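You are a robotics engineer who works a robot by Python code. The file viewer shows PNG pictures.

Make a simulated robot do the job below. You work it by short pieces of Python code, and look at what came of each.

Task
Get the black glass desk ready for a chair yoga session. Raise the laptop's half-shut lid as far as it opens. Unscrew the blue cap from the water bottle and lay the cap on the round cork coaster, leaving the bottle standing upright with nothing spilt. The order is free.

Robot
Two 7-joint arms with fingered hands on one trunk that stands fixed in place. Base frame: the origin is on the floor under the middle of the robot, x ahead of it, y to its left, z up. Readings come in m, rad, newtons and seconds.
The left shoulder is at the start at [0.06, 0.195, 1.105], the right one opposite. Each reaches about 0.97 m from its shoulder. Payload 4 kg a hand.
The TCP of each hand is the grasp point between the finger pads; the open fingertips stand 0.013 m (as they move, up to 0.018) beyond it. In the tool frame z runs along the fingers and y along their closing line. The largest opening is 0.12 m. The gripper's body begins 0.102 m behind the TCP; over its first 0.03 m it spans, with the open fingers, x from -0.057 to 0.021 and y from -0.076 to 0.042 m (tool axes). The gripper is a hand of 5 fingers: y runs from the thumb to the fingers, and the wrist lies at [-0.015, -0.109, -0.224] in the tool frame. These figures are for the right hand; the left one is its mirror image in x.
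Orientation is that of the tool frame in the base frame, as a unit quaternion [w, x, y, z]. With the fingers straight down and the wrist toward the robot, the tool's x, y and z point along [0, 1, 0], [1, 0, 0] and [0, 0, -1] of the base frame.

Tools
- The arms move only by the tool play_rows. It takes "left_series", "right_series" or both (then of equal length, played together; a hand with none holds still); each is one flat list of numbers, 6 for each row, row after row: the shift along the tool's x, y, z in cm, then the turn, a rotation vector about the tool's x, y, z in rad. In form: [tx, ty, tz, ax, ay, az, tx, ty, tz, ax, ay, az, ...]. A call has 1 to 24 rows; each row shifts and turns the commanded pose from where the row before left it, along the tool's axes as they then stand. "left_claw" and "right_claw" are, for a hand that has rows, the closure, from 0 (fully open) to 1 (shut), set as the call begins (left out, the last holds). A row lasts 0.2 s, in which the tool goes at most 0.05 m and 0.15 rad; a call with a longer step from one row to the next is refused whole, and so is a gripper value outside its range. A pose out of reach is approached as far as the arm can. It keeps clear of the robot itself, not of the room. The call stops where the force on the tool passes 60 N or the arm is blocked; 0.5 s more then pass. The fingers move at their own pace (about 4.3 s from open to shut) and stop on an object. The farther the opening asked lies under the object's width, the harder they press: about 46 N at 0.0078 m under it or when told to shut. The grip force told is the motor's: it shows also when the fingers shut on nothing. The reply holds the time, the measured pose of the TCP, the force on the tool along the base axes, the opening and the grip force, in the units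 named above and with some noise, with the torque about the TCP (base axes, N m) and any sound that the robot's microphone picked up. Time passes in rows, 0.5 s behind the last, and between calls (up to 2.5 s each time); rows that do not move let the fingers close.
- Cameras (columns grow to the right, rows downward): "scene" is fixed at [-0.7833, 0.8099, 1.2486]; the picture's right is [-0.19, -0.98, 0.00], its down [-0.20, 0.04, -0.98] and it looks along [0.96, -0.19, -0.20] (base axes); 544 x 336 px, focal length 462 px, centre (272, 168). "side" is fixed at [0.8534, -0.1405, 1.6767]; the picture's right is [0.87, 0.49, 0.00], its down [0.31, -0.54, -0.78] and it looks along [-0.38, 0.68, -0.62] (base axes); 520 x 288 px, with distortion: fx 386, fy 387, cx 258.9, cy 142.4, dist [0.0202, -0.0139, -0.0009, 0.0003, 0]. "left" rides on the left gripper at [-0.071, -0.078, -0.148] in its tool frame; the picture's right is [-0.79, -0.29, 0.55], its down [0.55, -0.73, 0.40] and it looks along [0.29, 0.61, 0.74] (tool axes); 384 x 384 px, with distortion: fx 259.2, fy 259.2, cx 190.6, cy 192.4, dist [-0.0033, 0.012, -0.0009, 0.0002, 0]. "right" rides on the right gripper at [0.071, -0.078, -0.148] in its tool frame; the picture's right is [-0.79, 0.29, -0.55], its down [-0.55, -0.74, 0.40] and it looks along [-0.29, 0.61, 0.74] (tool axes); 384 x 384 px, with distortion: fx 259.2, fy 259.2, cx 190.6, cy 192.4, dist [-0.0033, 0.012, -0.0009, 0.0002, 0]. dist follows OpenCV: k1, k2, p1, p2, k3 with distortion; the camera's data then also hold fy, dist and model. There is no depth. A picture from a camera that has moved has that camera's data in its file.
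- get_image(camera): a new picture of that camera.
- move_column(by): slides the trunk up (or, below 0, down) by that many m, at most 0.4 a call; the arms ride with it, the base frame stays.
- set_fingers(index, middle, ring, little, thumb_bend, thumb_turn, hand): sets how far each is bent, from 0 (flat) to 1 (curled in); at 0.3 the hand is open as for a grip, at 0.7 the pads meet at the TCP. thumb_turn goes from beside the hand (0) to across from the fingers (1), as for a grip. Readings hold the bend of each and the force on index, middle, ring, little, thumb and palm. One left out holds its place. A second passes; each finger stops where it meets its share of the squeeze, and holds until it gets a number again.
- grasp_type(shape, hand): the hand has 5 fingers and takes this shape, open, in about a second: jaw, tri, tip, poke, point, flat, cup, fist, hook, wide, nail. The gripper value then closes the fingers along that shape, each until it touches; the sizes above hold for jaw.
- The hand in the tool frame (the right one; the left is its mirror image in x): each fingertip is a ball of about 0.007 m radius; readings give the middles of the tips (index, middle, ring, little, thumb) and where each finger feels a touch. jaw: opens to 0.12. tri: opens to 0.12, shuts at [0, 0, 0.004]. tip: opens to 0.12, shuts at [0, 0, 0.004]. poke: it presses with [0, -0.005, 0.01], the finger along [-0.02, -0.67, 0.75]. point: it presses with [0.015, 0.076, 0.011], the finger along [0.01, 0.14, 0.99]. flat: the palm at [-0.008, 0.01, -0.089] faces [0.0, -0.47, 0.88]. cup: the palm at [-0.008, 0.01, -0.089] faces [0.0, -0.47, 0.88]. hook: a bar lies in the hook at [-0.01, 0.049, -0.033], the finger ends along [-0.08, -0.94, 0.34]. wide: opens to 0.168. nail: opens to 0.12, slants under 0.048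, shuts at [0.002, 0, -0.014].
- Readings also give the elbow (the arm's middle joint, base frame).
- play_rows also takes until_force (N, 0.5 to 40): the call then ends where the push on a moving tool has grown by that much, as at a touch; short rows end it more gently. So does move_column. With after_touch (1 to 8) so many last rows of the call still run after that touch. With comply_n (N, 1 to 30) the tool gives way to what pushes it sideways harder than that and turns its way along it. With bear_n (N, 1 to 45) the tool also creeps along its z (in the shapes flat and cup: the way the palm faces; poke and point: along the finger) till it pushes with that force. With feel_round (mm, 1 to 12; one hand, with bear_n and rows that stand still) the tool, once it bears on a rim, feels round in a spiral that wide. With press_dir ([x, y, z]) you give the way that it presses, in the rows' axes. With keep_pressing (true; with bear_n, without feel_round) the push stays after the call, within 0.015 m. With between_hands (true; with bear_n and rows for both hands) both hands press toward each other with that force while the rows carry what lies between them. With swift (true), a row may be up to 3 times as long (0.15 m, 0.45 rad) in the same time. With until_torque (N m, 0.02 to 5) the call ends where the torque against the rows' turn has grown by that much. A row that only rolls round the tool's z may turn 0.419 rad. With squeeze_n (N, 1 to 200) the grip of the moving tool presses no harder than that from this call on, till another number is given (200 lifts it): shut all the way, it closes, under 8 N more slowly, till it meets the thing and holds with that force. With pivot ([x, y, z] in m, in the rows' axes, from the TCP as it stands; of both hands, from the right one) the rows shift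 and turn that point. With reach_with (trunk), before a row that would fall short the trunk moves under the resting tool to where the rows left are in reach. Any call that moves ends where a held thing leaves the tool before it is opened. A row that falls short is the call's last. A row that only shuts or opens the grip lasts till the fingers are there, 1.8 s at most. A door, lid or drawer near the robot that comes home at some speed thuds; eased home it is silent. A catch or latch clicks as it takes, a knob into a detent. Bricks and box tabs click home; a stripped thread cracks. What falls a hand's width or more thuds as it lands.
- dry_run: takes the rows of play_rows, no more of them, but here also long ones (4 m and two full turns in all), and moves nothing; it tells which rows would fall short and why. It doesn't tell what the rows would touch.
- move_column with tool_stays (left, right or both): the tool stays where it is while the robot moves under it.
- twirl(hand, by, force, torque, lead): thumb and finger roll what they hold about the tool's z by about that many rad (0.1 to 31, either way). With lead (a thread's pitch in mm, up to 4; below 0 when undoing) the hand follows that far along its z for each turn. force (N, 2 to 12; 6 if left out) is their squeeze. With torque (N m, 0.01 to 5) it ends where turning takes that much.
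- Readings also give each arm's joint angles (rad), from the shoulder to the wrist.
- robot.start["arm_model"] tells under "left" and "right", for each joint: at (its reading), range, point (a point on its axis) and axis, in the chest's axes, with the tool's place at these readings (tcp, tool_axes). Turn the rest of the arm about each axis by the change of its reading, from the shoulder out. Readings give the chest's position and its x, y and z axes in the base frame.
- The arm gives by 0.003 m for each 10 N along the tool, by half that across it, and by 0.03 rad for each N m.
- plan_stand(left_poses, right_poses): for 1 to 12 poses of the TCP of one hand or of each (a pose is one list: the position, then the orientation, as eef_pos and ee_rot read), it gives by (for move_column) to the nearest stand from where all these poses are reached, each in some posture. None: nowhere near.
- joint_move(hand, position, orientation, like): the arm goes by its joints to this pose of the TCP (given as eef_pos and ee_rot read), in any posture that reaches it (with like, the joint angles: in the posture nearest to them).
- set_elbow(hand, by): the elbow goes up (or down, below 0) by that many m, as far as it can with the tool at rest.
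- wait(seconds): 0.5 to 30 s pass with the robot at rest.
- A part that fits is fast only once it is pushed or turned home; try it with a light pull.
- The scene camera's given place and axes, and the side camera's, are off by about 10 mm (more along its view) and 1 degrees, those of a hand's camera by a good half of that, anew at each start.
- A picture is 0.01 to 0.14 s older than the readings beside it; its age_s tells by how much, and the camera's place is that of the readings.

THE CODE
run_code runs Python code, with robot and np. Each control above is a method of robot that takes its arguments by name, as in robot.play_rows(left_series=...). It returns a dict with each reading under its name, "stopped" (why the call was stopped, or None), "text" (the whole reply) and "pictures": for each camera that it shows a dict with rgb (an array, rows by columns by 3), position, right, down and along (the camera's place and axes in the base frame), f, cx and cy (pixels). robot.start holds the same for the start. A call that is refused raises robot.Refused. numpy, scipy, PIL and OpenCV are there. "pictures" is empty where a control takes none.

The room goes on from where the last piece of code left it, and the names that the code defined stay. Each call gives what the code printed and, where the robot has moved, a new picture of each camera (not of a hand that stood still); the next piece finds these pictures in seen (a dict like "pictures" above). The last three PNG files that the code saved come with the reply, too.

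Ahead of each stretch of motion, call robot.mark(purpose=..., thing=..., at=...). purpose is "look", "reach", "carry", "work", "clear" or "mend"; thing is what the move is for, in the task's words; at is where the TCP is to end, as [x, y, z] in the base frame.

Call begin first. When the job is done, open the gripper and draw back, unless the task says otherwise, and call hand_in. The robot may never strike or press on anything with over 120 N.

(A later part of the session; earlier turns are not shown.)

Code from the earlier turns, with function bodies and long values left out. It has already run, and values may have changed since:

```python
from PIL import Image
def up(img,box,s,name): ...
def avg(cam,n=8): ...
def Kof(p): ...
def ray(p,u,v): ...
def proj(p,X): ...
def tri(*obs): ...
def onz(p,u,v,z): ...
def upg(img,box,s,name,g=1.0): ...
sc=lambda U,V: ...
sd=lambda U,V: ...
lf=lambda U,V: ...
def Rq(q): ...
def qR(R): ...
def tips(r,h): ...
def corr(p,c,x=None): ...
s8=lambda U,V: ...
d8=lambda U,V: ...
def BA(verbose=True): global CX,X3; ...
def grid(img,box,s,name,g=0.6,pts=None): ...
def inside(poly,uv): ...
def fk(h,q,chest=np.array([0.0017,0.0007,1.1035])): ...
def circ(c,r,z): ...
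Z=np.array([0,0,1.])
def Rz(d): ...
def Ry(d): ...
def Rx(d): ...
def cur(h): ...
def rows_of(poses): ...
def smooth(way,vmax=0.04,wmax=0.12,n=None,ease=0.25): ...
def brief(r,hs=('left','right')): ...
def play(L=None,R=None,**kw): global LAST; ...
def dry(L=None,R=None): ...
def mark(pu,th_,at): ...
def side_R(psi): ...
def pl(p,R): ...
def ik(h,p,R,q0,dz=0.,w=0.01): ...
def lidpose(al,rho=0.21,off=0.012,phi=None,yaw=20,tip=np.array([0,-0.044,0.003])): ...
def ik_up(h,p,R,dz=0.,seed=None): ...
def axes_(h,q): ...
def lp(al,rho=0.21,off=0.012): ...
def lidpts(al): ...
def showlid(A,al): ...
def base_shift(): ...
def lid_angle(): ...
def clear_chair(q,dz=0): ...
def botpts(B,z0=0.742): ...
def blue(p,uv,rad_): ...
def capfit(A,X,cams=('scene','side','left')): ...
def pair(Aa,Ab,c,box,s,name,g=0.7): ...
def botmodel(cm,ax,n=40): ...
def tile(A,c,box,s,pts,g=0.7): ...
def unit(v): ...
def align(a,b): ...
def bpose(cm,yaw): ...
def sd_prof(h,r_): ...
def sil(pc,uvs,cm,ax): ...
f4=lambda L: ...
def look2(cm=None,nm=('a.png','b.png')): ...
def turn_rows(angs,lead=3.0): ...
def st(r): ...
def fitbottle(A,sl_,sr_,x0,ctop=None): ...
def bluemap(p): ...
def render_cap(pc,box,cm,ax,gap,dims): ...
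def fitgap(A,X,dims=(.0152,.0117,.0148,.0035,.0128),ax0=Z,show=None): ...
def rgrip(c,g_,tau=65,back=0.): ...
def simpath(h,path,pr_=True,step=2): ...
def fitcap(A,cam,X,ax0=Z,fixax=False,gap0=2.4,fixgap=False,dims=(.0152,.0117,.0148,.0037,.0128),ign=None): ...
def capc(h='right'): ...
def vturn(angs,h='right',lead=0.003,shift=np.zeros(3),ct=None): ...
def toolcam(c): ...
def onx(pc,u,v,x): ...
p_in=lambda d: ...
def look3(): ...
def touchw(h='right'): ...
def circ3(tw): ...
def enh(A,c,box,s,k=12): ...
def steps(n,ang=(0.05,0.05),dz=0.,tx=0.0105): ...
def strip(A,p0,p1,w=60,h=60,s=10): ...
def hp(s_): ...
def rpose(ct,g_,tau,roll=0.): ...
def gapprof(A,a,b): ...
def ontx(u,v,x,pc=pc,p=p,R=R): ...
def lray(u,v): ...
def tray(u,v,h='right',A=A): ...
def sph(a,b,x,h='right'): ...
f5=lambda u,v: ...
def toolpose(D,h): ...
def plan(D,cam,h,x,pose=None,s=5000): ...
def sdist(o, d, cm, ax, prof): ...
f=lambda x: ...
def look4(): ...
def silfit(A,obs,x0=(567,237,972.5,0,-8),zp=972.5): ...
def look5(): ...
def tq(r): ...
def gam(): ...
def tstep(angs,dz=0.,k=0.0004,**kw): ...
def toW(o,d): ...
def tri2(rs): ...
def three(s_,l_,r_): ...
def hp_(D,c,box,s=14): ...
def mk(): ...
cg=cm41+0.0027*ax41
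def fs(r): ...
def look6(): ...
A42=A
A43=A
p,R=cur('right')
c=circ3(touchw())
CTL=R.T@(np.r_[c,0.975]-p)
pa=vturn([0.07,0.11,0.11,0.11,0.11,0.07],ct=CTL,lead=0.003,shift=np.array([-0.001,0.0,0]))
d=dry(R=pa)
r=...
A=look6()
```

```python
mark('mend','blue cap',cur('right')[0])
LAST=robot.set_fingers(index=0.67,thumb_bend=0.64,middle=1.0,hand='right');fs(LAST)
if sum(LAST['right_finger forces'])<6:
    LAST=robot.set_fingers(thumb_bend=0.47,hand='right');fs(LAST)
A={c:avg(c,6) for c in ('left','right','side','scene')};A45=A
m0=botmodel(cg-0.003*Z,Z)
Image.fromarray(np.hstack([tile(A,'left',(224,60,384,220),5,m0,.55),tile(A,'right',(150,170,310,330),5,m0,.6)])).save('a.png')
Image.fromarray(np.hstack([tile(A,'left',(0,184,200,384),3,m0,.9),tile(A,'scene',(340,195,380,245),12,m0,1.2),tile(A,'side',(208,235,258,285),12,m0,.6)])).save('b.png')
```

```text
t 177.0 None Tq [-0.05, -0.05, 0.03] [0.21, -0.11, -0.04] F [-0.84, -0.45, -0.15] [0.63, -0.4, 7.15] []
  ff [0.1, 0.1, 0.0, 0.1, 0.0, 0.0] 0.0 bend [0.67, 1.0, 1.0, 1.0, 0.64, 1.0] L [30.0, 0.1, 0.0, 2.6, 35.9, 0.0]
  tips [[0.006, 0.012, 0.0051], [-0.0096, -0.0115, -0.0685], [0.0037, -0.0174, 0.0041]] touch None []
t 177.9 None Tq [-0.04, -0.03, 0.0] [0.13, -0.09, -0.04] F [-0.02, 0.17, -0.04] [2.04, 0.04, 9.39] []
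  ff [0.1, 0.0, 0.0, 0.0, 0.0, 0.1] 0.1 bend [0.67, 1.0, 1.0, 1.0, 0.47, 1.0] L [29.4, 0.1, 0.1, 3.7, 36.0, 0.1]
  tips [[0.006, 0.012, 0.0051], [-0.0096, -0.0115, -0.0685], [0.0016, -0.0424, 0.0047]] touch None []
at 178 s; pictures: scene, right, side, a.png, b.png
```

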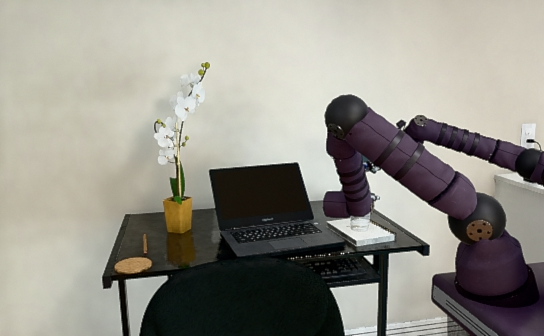

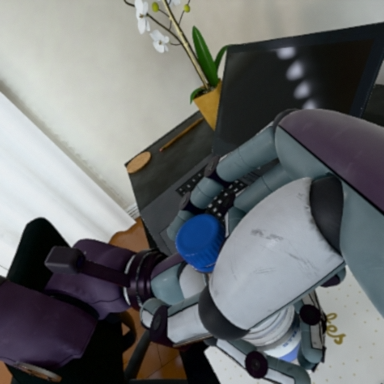

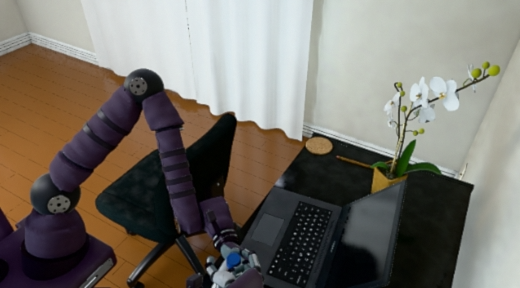

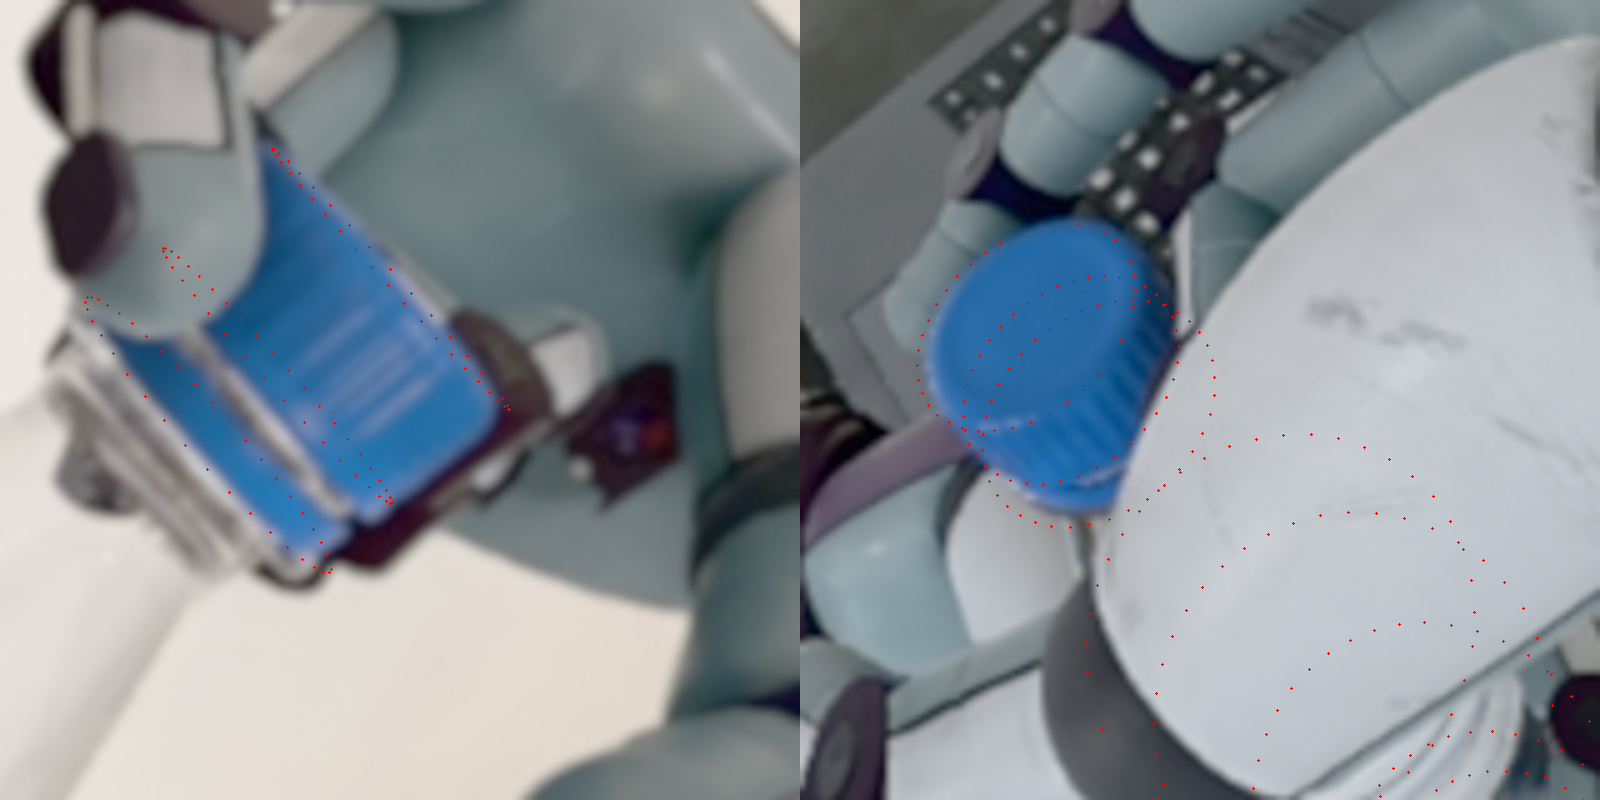

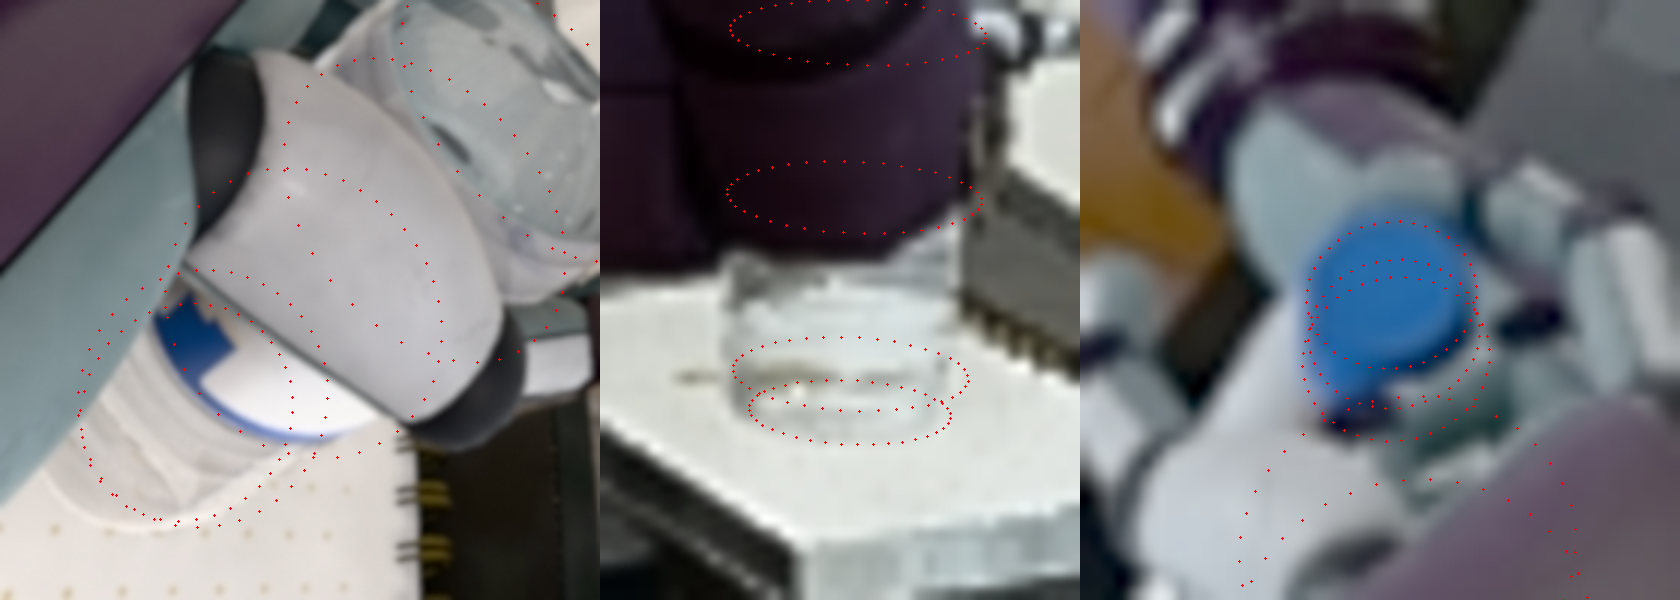

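```python
cg=np.array([0.572,0.246,0.975]);G1=-14
p,R=cur('right');print(R.T@(cg-p))
CT4=np.array([0.0,-0.017,-0.0255]);c0=R.T@(cg-p)
pa=smooth([(p,R)]+[rpose(c0+(np.array([0,-0.014,-0.020])-c0)*s_,gam()+(G1-gam())*s_,66) for s_ in (0.25,0.5,0.75,1)],vmax=0.02,wmax=0.13)
pL_,RL_=cur('left');Lp=smooth([(pL_,RL_),(pL_-Z*0.002,RL_)],n=4)
mark('reach','blue cap',rpose(CT4,G1,66)[0])
r=play(L=Lp,R=pa,squeeze_n=42);fs(r);print(r['right_joint angles'],r['left_touch'])
A={c:avg(c,4) for c in ('left','right','side','scene')};A46=A
m0=botmodel(cg-0.003*Z,Z)
Image.fromarray(np.hstack([tile(A,'left',(224,60,384,220),5,m0,.55),tile(A,'right',(130,170,290,330),5,m0,.6)])).save('a.png')
Image.fromarray(np.hstack([tile(A,'left',(0,184,200,384),3,m0,.9),tile(A,'scene',(340,195,380,245),12,m0,1.2),tile(A,'side',(208,235,258,285),12,m0,.6)])).save('b.png')
```

```text
[-0.0002  0.002  -0.0186]
t 180.9 None Tq [0.0, 0.0, 0.0] [0.23, 0.12, -0.01] F [-0.1, 0.6, -0.4] [0.8, -0.4, 12.2] []
  ff [0.0, 0.1, 0.0, 0.0, 0.0, 0.0] 0.1 bend [0.67, 1.0, 1.0, 1.0, 0.47, 1.0] L [40.7, 0.1, 2.4, 5.9, 53.7, 0.0]
  tips [[0.006, 0.012, 0.0051], [-0.0101, -0.0108, -0.0676], [0.0016, -0.0424, 0.0047]] touch None []
[-1.005, 0.674, -0.272, 1.829, 0.429, -0.382, 0.881] [[-0.0103, 0.0268, -0.0531], None, [0.0316, 0.0269, -0.0291], [0.0444, 0.02, -0.0232], [0.0002, -0.0321, -0.0439]]
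at 181 s; pictures: scene, right, side, a.png, b.png
```

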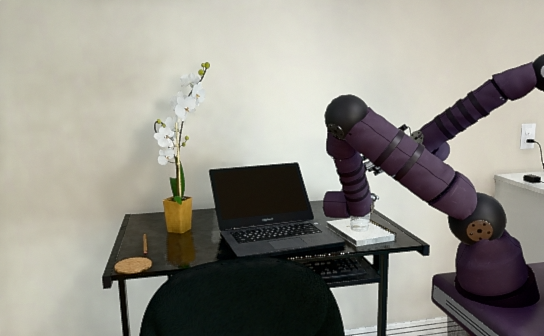

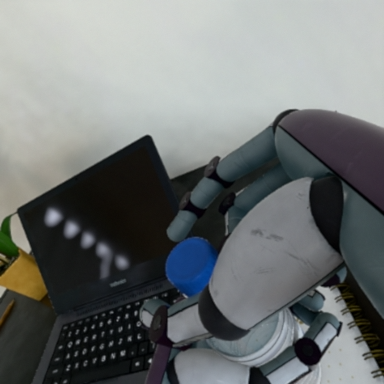

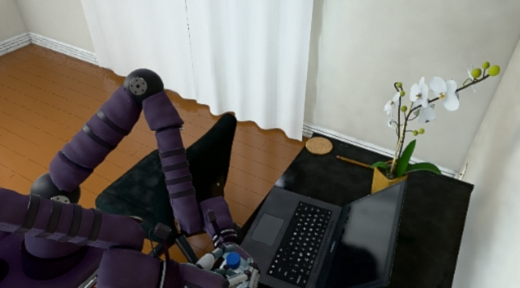

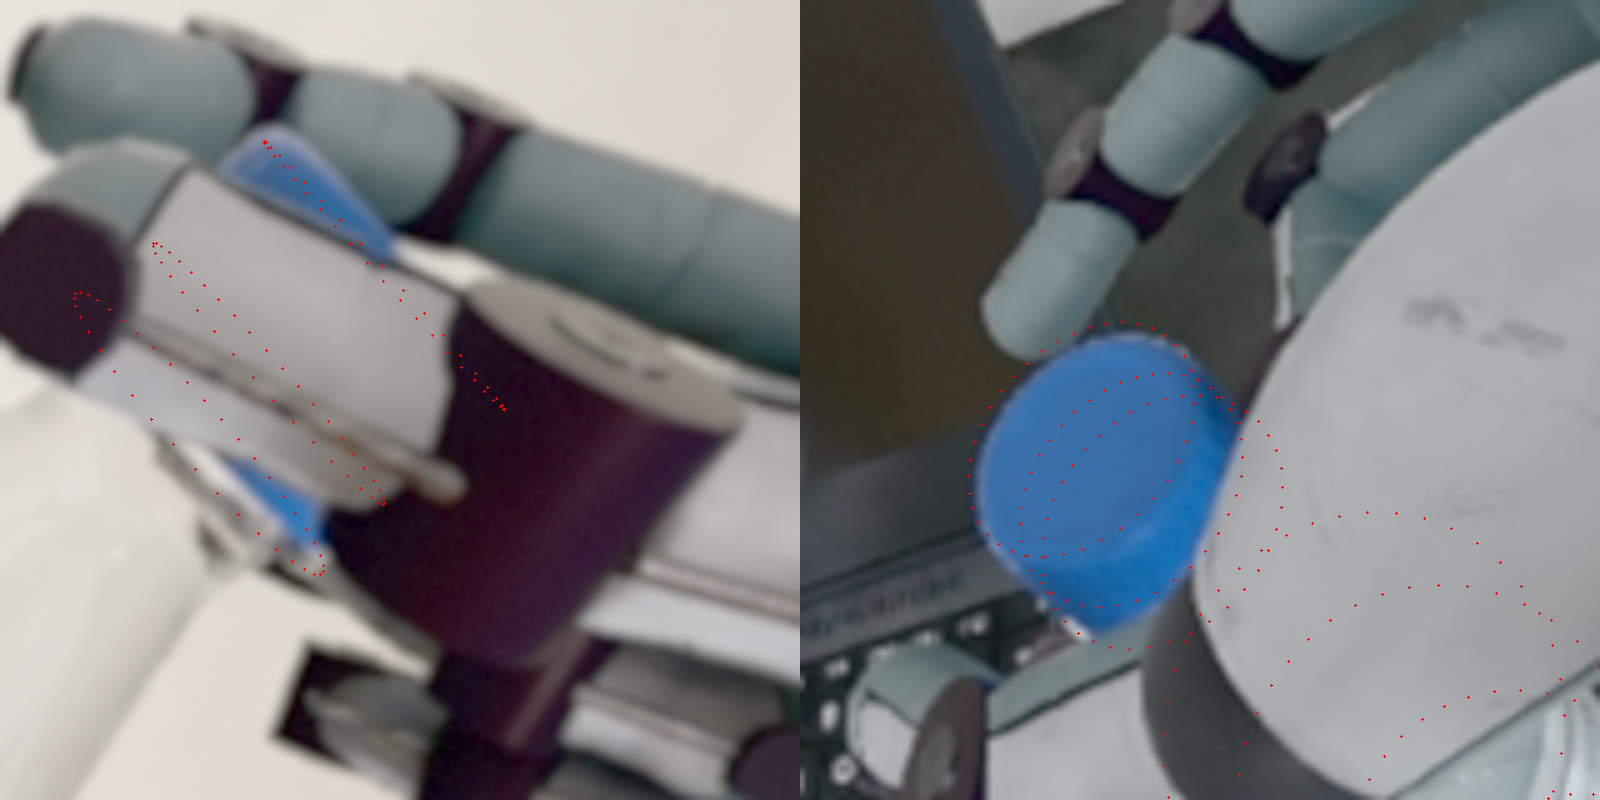

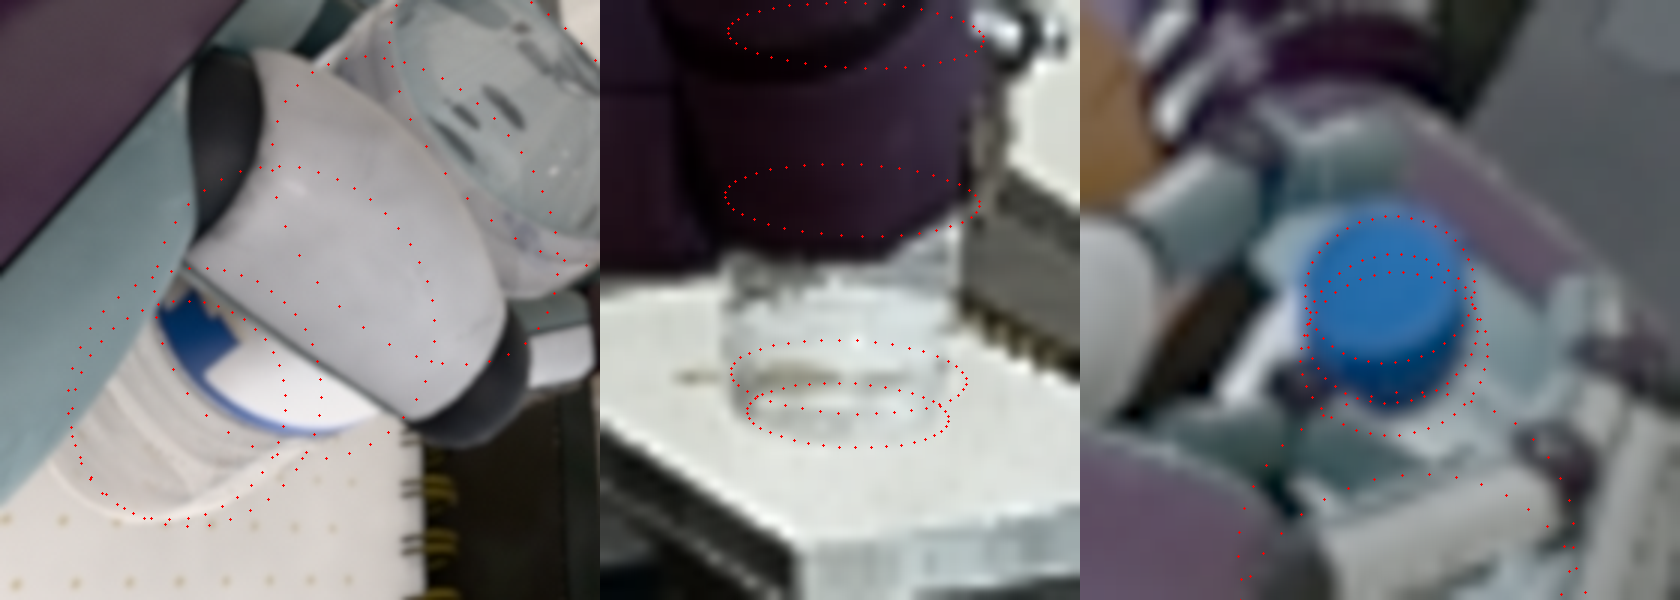

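```python
cg=np.array([0.5712,0.246,0.9755])
r=play(R=smooth([cur('right'),rpose([0.0,-0.016,-0.0255],G1,66)],n=2),squeeze_n=200);fs(r)
LAST=robot.set_fingers(index=0.78,thumb_bend=0.62,hand='right');fs(LAST)
A=look6()
```

```text
t 181.8 None Tq [-0.03, -0.02, -0.02] [0.24, 0.11, -0.04] F [-0.5, -0.6, 0.8] [1.0, 0.0, 11.7] []
  ff [0.0, 0.0, 0.0, 0.0, 0.0, 0.0] 0.0 bend [0.67, 1.0, 1.0, 1.0, 0.47, 1.0] L [41.3, 0.0, 5.2, 6.6, 54.3, 0.0]
  tips [[0.006, 0.012, 0.0051], [-0.0101, -0.0108, -0.0676], [0.0016, -0.0424, 0.0047]] touch None []
t 183.0 None Tq [0.04, -0.06, 0.09] [0.32, 0.35, -0.22] F [-1.27, 0.4, -0.01] [1.66, -0.6, 11.71] []
  ff [17.9, 24.2, 0.0, 0.0, 25.4, 0.1] 33.7 bend [0.76, 1.0, 1.0, 1.0, 0.61, 1.0] L [40.6, 0.0, 5.2, 5.8, 52.9, 0.0]
  tips [[0.0045, -0.0078, -0.0086], [-0.0084, -0.0115, -0.07], [0.0044, -0.0219, 0.0043]] touch [[0.0039, -0.007, -0.0127], [-0.0057, -0.0072, -0.0403], None, None, [0.0024, -0.0276, -0.0232]] [[0.5827, 0.2581, 0.9717], [0.5757, 0.2298, 0.9743], None, None, [0.5603, 0.253, 0.9746]]
at 183 s; pictures: scene, right, side, a.png
```

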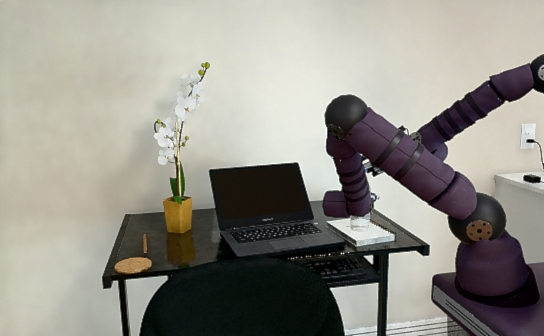

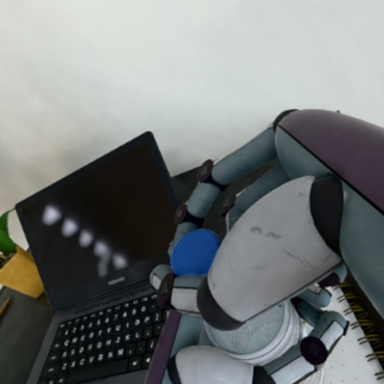

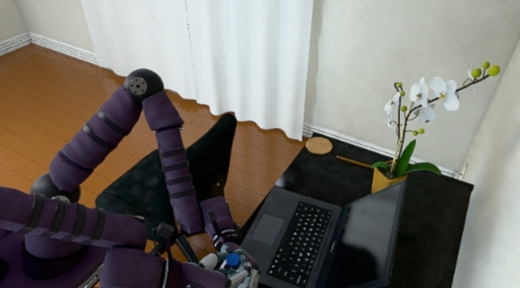

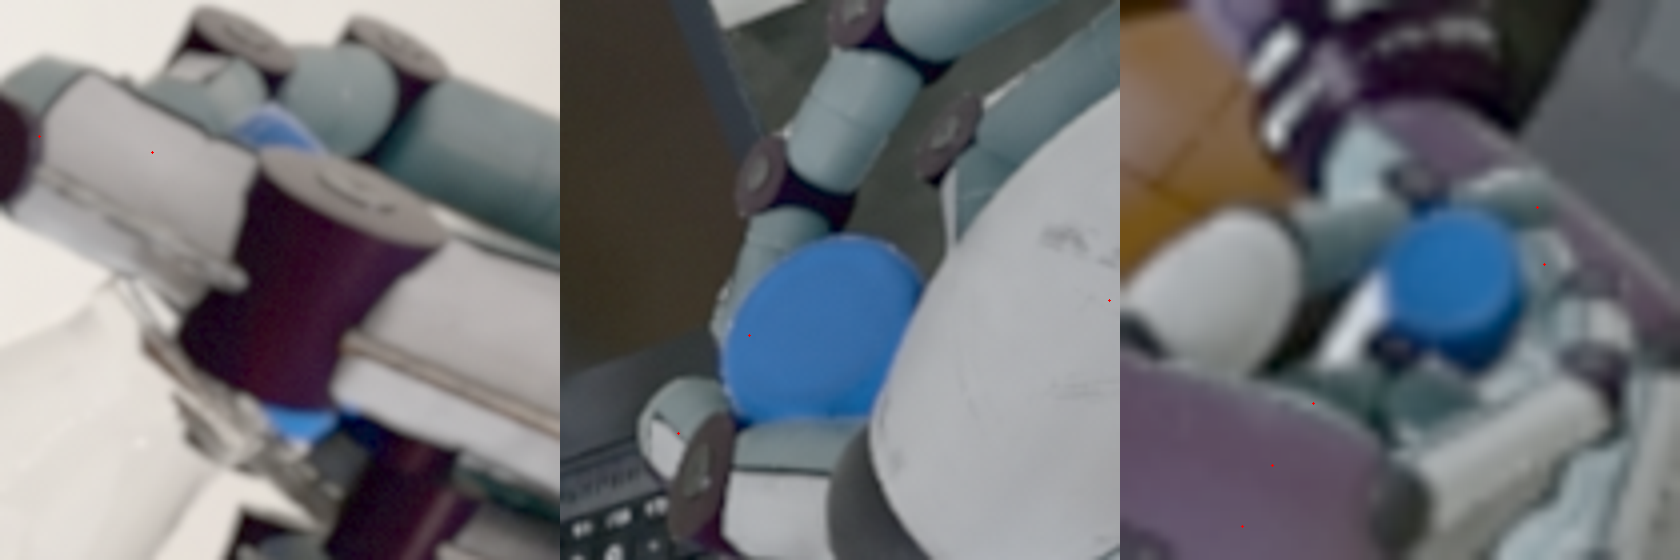

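```python
LAST=robot.set_fingers(index=0.92,thumb_bend=0.66,hand='right');fs(LAST)
A=look6()
```

```text
t 183.9 None Tq [0.1, 0.08, 0.09] [0.3, 0.17, -0.23] F [-1.93, 1.38, 0.12] [3.05, -1.52, 11.54] []
  ff [20.4, 22.3, 0.0, 0.0, 16.4, 0.0] 29.6 bend [0.76, 1.0, 1.0, 1.0, 0.63, 1.0] L [41.6, 0.1, 6.3, 5.8, 53.9, 0.0]
  tips [[0.0047, -0.0055, -0.0076], [-0.0092, -0.0115, -0.069], [0.0011, -0.0251, 0.0068]] touch [[0.0029, -0.0059, -0.0116], [-0.0071, -0.0073, -0.0382], None, None, [0.0011, -0.0279, -0.0219]] [[0.5836, 0.2576, 0.9711], [0.5756, 0.2304, 0.9727], None, None, [0.5598, 0.253, 0.9735]]
at 184 s; pictures: scene, right, side, a.png
```

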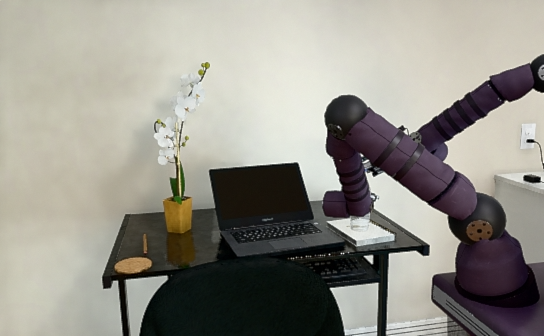

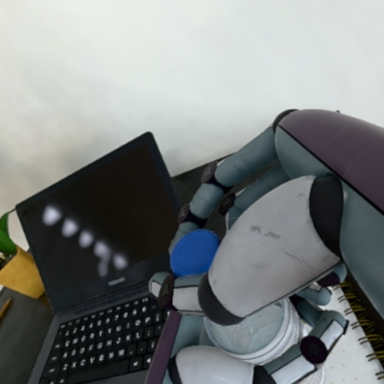

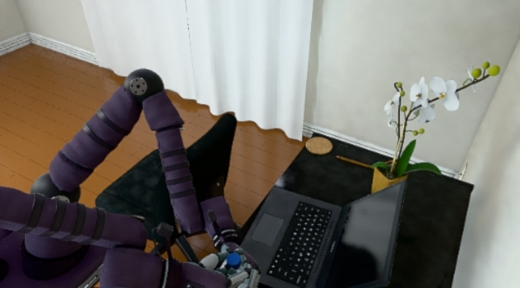

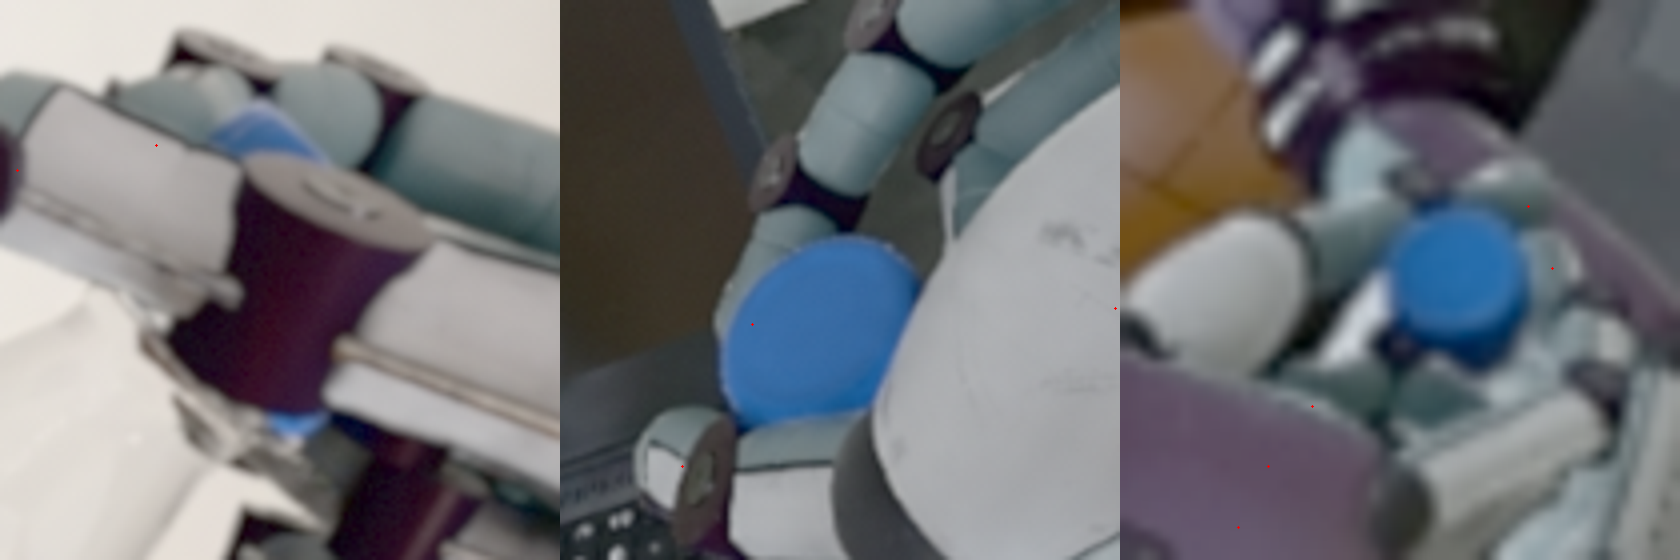

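```python
LAST=robot.set_fingers(thumb_bend=0.8,hand='right');fs(LAST)
LAST=robot.wait(seconds=1.0);fs(LAST)
A=look6()
```

```text
t 184.8 None Tq [0.09, -0.02, 0.13] [0.34, 0.3, -0.4] F [-2.86, 1.0, -0.28] [4.65, -0.71, 11.52] []
  ff [17.1, 24.6, 0.0, 0.0, 30.1, 0.0] 35.8 bend [0.76, 1.0, 1.0, 1.0, 0.63, 1.0] L [42.4, 0.1, 5.9, 5.3, 52.3, 0.0]
  tips [[0.0041, -0.0057, -0.0075], [-0.0101, -0.0116, -0.0714], [0.003, -0.0211, 0.0053]] touch [[0.0029, -0.0051, -0.0121], [-0.0074, -0.0048, -0.0392], None, None, [0.0007, -0.0271, -0.022]] [[0.5838, 0.2573, 0.971], [0.5772, 0.2291, 0.9727], None, None, [0.56, 0.2529, 0.9729]]
t 185.8 None Tq [0.08, -0.04, 0.09] [0.36, 0.32, -0.38] F [-3.09, 1.19, 0.21] [4.58, -1.11, 11.72] []
  ff [17.1, 23.7, 0.1, 0.0, 28.7, 0.0] 34.8 bend [0.76, 1.0, 1.0, 1.0, 0.63, 1.0] L [42.6, 0.1, 5.8, 5.3, 52.5, 0.1]
  tips [[0.0041, -0.0057, -0.0075], [-0.0089, -0.012, -0.072], [0.003, -0.0211, 0.0053]] touch [[0.0027, -0.0053, -0.0122], [-0.0067, -0.0048, -0.0391], None, None, [0.0012, -0.026, -0.0219]] [[0.5835, 0.2572, 0.9709], [0.5773, 0.2295, 0.9733], None, None, [0.5612, 0.2529, 0.9734]]
at 186 s; pictures: scene, right, side, a.png
```

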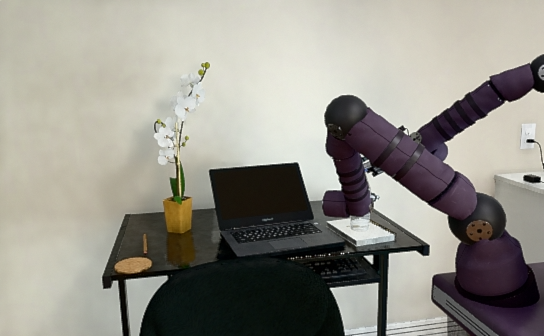

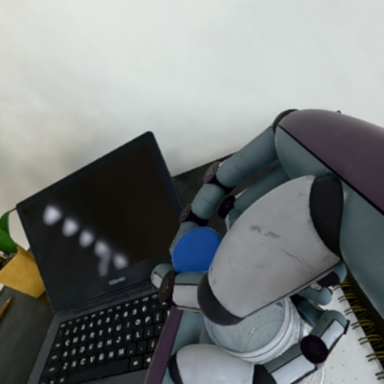

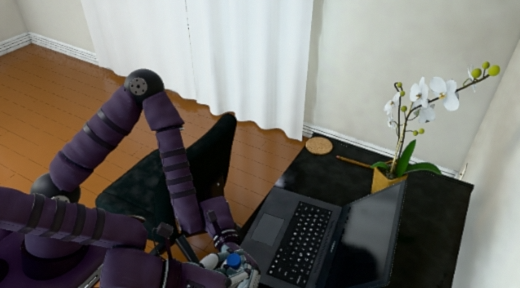

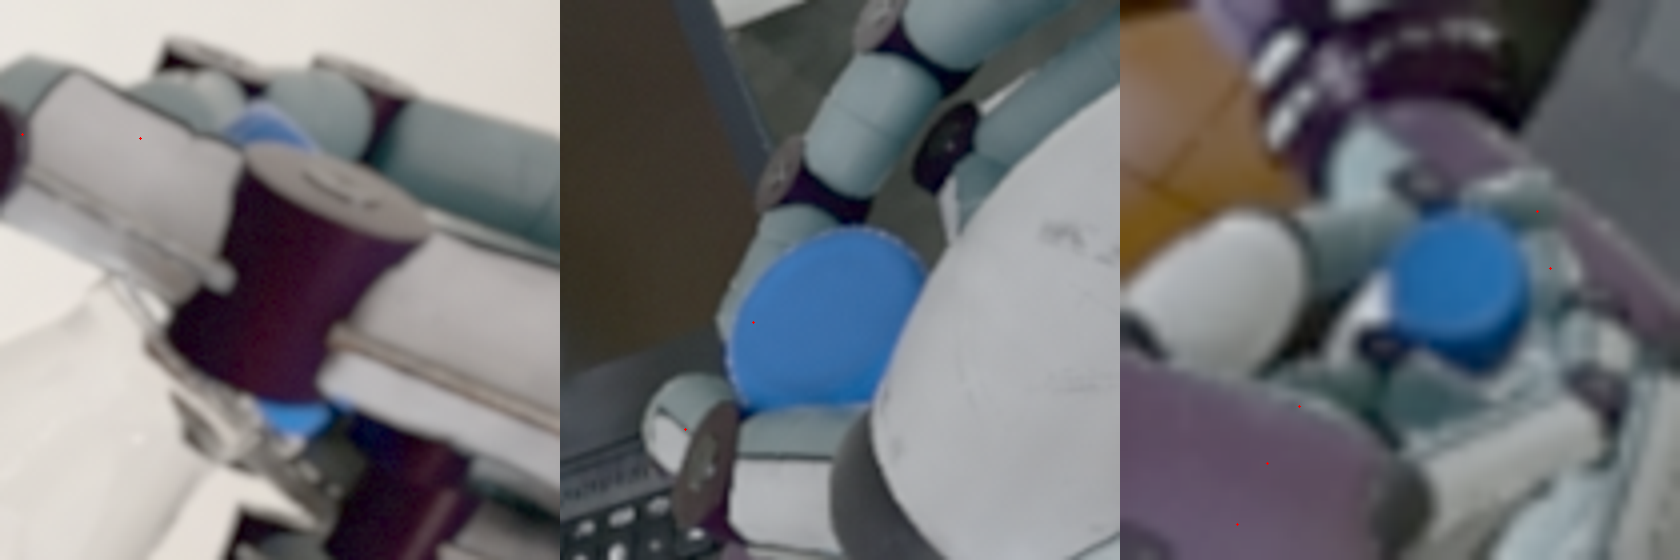

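```python
LAST=robot.set_fingers(middle=0.9,hand='right');fs(LAST)
def tw_(angs,sh):
    global CTL
    p,R=cur('right');c=circ3(touchw());CTL=R.T@(np.r_[c,0.975]-p);print(c,CTL)
    r=play(R=vturn(angs,ct=CTL,lead=0,shift=np.array(sh)));fs(r);print('gam',gam(),tq(r));return r
mark('work','blue cap',cur('right')[0])
tw_([0.05,0.08,0.08,0.05],[0.003,0.005,0.002])
A=look6();Image.fromarray(tile(A,'left',(0,0,384,384),2,None,.8)).save('b.png')
```

```text
t 186.7 None Tq [-0.11, -0.04, -0.38] [0.17, 0.63, -0.26] F [-6.16, 0.57, 0.75] [8.41, -1.31, 10.74] []
  ff [26.9, 36.1, 0.0, 0.1, 19.4, 0.0] 40.6 bend [0.74, 0.99, 1.0, 1.0, 0.65, 1.0] L [46.8, 0.0, 6.5, 5.0, 50.4, 0.0]
  tips [[0.0051, -0.0009, -0.0057], [-0.0099, -0.0116, -0.0684], [0.0024, -0.0164, 0.0039]] touch [[0.0034, -0.0007, -0.0098], [-0.0068, -0.0006, -0.0359], None, None, [0.0014, -0.0228, -0.0195]] [[0.5898, 0.2581, 0.9713], [0.583, 0.231, 0.9728], None, None, [0.566, 0.2542, 0.9734]]
[0.5795 0.2464] [ 0.0011 -0.0077 -0.024 ]
t 188.1 None Tq [0.03, -0.24, -0.75] [0.0, 0.78, -0.09] F [-9.9, -2.7, -3.6] [13.0, 1.3, 9.7] []
  ff [19.0, 32.0, 0.0, 0.0, 25.8, 0.0] 38.4 bend [0.74, 0.99, 1.0, 1.0, 0.65, 0.99] L [49.9, 0.0, 6.5, 5.5, 49.4, 0.0]
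  tips [[0.0051, -0.0009, -0.0057], [-0.0095, -0.0113, -0.068], [0.005, -0.0159, 0.0034]] touch [[0.003, -0.0027, -0.0089], [-0.0067, -0.0055, -0.0384], None, None, [0.003, -0.0233, -0.0235]] [[0.5857, 0.2639, 0.9694], [0.5826, 0.233, 0.9727], None, None, [0.5649, 0.2507, 0.9752]]
gam -0.4 [-0.08 -0.1  -0.56]
at 188 s; pictures: scene, right, side, a.png, b.png
```

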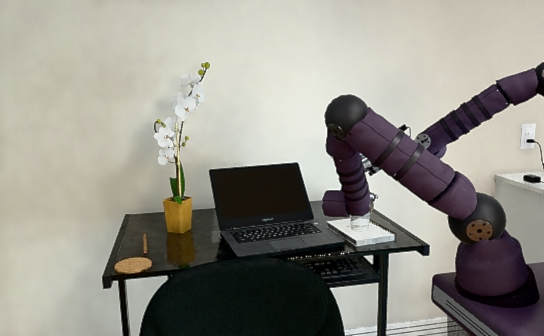

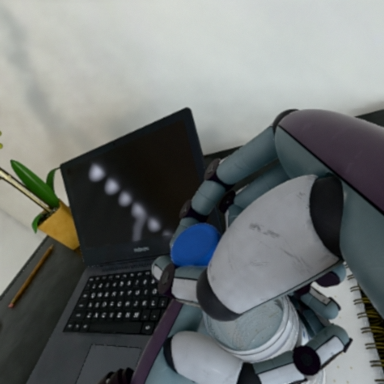

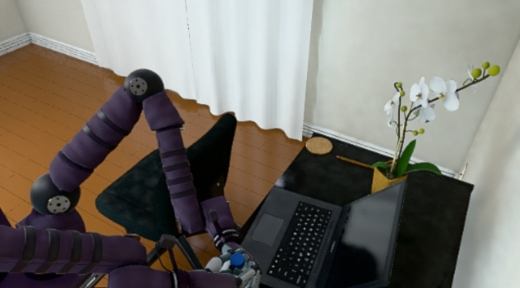

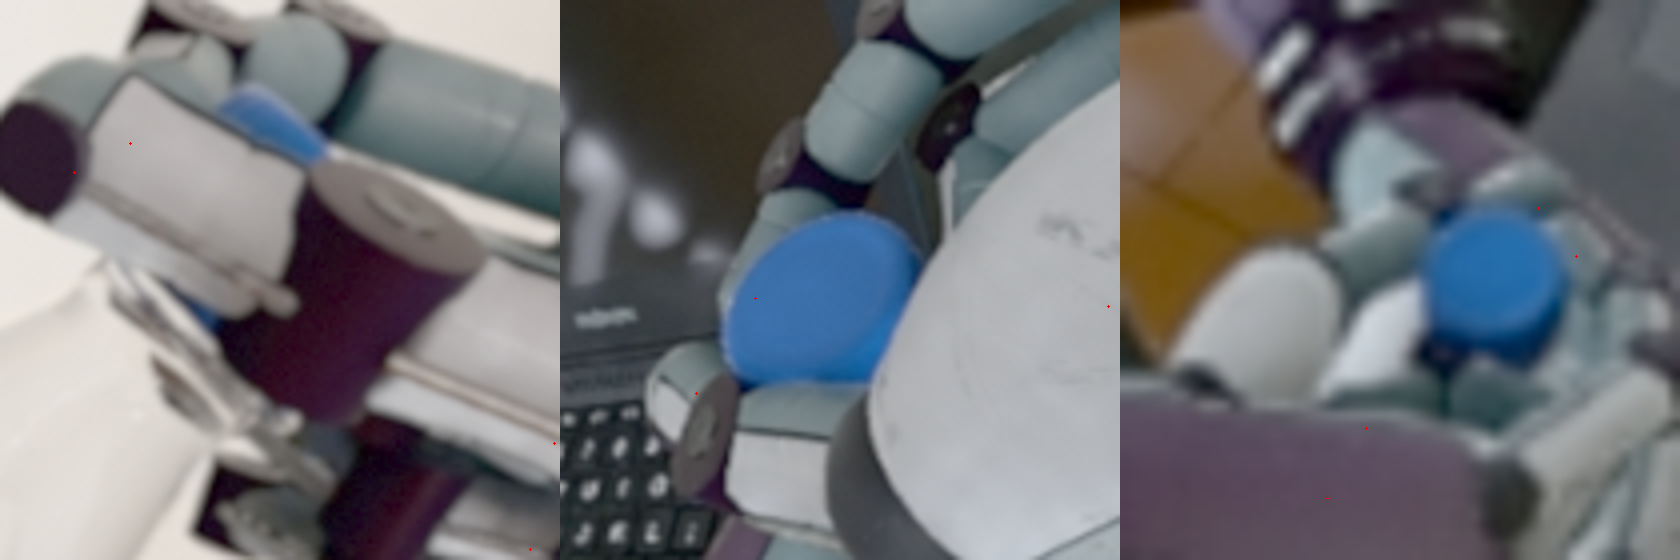

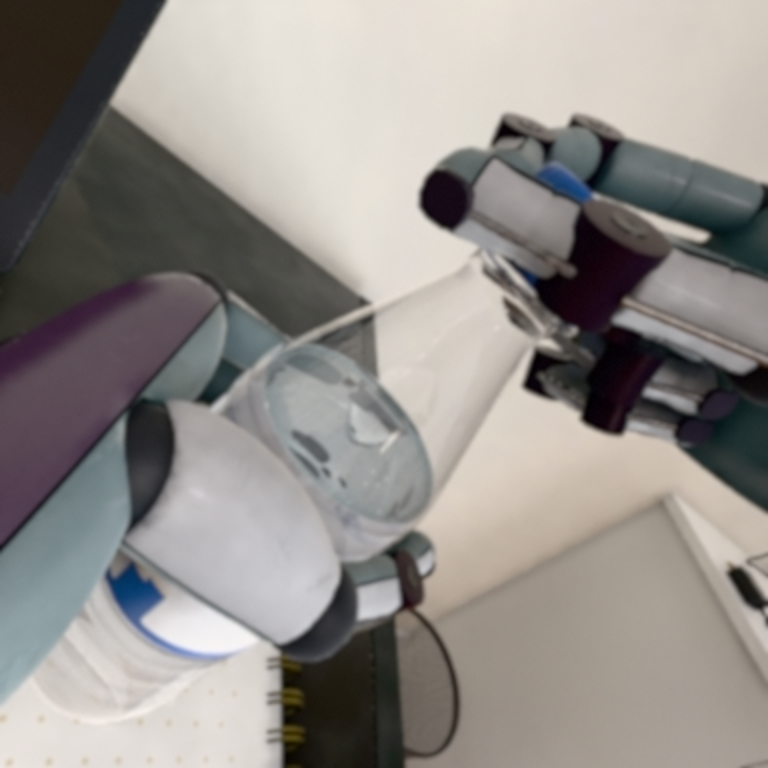

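```python
mark('mend','blue cap',cur('right')[0])
LAST=robot.set_fingers(index=0.62,thumb_bend=0.47,middle=1.0,hand='right');fs(LAST)
if sum(LAST['right_finger forces'])<8:
    cg=np.array([0.573,0.247,0.9755])
    r=play(R=smooth([cur('right'),rpose([0.002,-0.012,-0.012],-8,66),rpose([0.005,-0.002,-0.003],-16,66)],vmax=0.012,wmax=0.1));fs(r)
    LAST=robot.grasp_type(shape='tip',hand='right');brief(LAST)
A={c:avg(c,4) for c in ('left','right','side','scene')};A47=A
m0=botmodel(cg-0.003*Z,Z)
Image.fromarray(np.hstack([tile(A,'left',(224,60,384,220),5,m0,.55),tile(A,'right',(130,170,290,330),5,m0,.6)])).save('a.png')
Image.fromarray(np.hstack([tile(A,'left',(0,184,200,384),3,m0,.9),tile(A,'scene',(340,195,380,245),12,m0,1.2),tile(A,'side',(208,238,258,288),12,m0,.6)])).save('b.png')
```

```text
t 189.5 None Tq [0.04, 0.0, 0.01] [-0.02, 0.19, 0.06] F [-2.19, -1.27, -0.56] [2.52, 0.74, 11.19] []
  ff [0.0, 1.7, 0.1, 0.0, 0.0, 0.0] 1.2 bend [0.62, 0.99, 1.0, 1.0, 0.47, 1.0] L [41.3, 0.3, 8.0, 6.8, 56.9, 0.0]
  tips [[0.0065, 0.0195, 0.0037], [-0.0086, -0.0121, -0.0673], [-0.0001, -0.0427, 0.0036]] touch [None, [-0.0066, -0.0112, -0.0376], None, None, None] [None, [0.5787, 0.2338, 0.9759], None, None, None]
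t 191.0 None Tq [0.0, 0.0, 0.0] [0.2, 0.24, 0.01] F [0.0, 0.5, -0.3] [-0.9, 0.3, 11.1] []
  ff [0.0, 0.1, 0.0, 0.1, 0.0, 0.0] 0.0 bend [0.62, 1.0, 1.0, 1.0, 0.47, 1.0] L [40.7, 0.1, 7.7, 6.3, 55.8, 0.0]
  tips [[0.0065, 0.0195, 0.0037], [-0.0102, -0.0106, -0.0687], [0.0012, -0.0429, 0.0041]] touch None []
t 191.9 stopped None
  left {'eef_pos': [0.5896, 0.2012, 0.8691], 'ee_rot': [0.504, 0.453, 0.627, -0.384], 'wrist_force': [-1.3, -0.9, 10.9], 'torque': [0.14, 0.23, 0.02], 'grip_width': 0.0078, 'finger_force': 41.4, 'bend': [0.73, 0.75, 0.73, 0.64, 0.62, 1.0], 'finger forces': [40.8, 0.2, 7.7, 6.3, 55.7, 0.0], 'fingertips': [[-0.0063, -0.0023, 0.0014], [0.0096, -0.0106, -0.0029], [0.026, -0.0016, -0.0057], [0.0417, 0.0204, -0.0151], [-0.0014, -0.0177, 0.002]], 'touch': [[-0.0101, 0.0263, -0.0533], None, [0.0341, 0.0255, -0.0277], [0.0424, 0.0201, -0.0222], [-0.0011, -0.0309, -0.0433]], 'joint angles': [1.059, 0.518, 0.716, 2.316, -1.168, -0.714, 1.414], 'elbow': [0.1804, 0.4437, 1.1734]}
  right {'eef_pos': [0.577, 0.247, 0.969], 'ee_rot': [-0.325, 0.672, 0.506, 0.433], 'wrist_force': [-0.3, 0.1, -0.2], 'torque': [0.0, 0.0, 0.02], 'grip_width': 0.1131, 'finger_force': 0.0, 'bend': [0.3, 0.93, 0.95, 0.96, 0.34, 0.98], 'finger forces': [0.0, 0.0, 0.0, 0.1, 0.1, 0.1], 'fingertips': [[-0.0003, 0.0665, 0.0054], [-0.0096, -0.0068, -0.0559], [-0.0242, -0.0092, -0.0659], [-0.0373, -0.0117, -0.073], [-0.0008, -0.0666, 0.0023]], 'joint angles': [-1.07, 0.637, -0.321, 1.878, 0.543, -0.393, 0.805], 'elbow': [0.1857, -0.094, 1.2695]}
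   {'chest position': [0.0009, 0.001, 0.9514]} | clock: 191.9 | chest axes: [[1.0, 0.0, -0.0009], [0.0, 1.0, -0.0012], [0.0009, 0.0012, 1.0]]
at 192 s; pictures: scene, right, left, side, a.png, b.png
```

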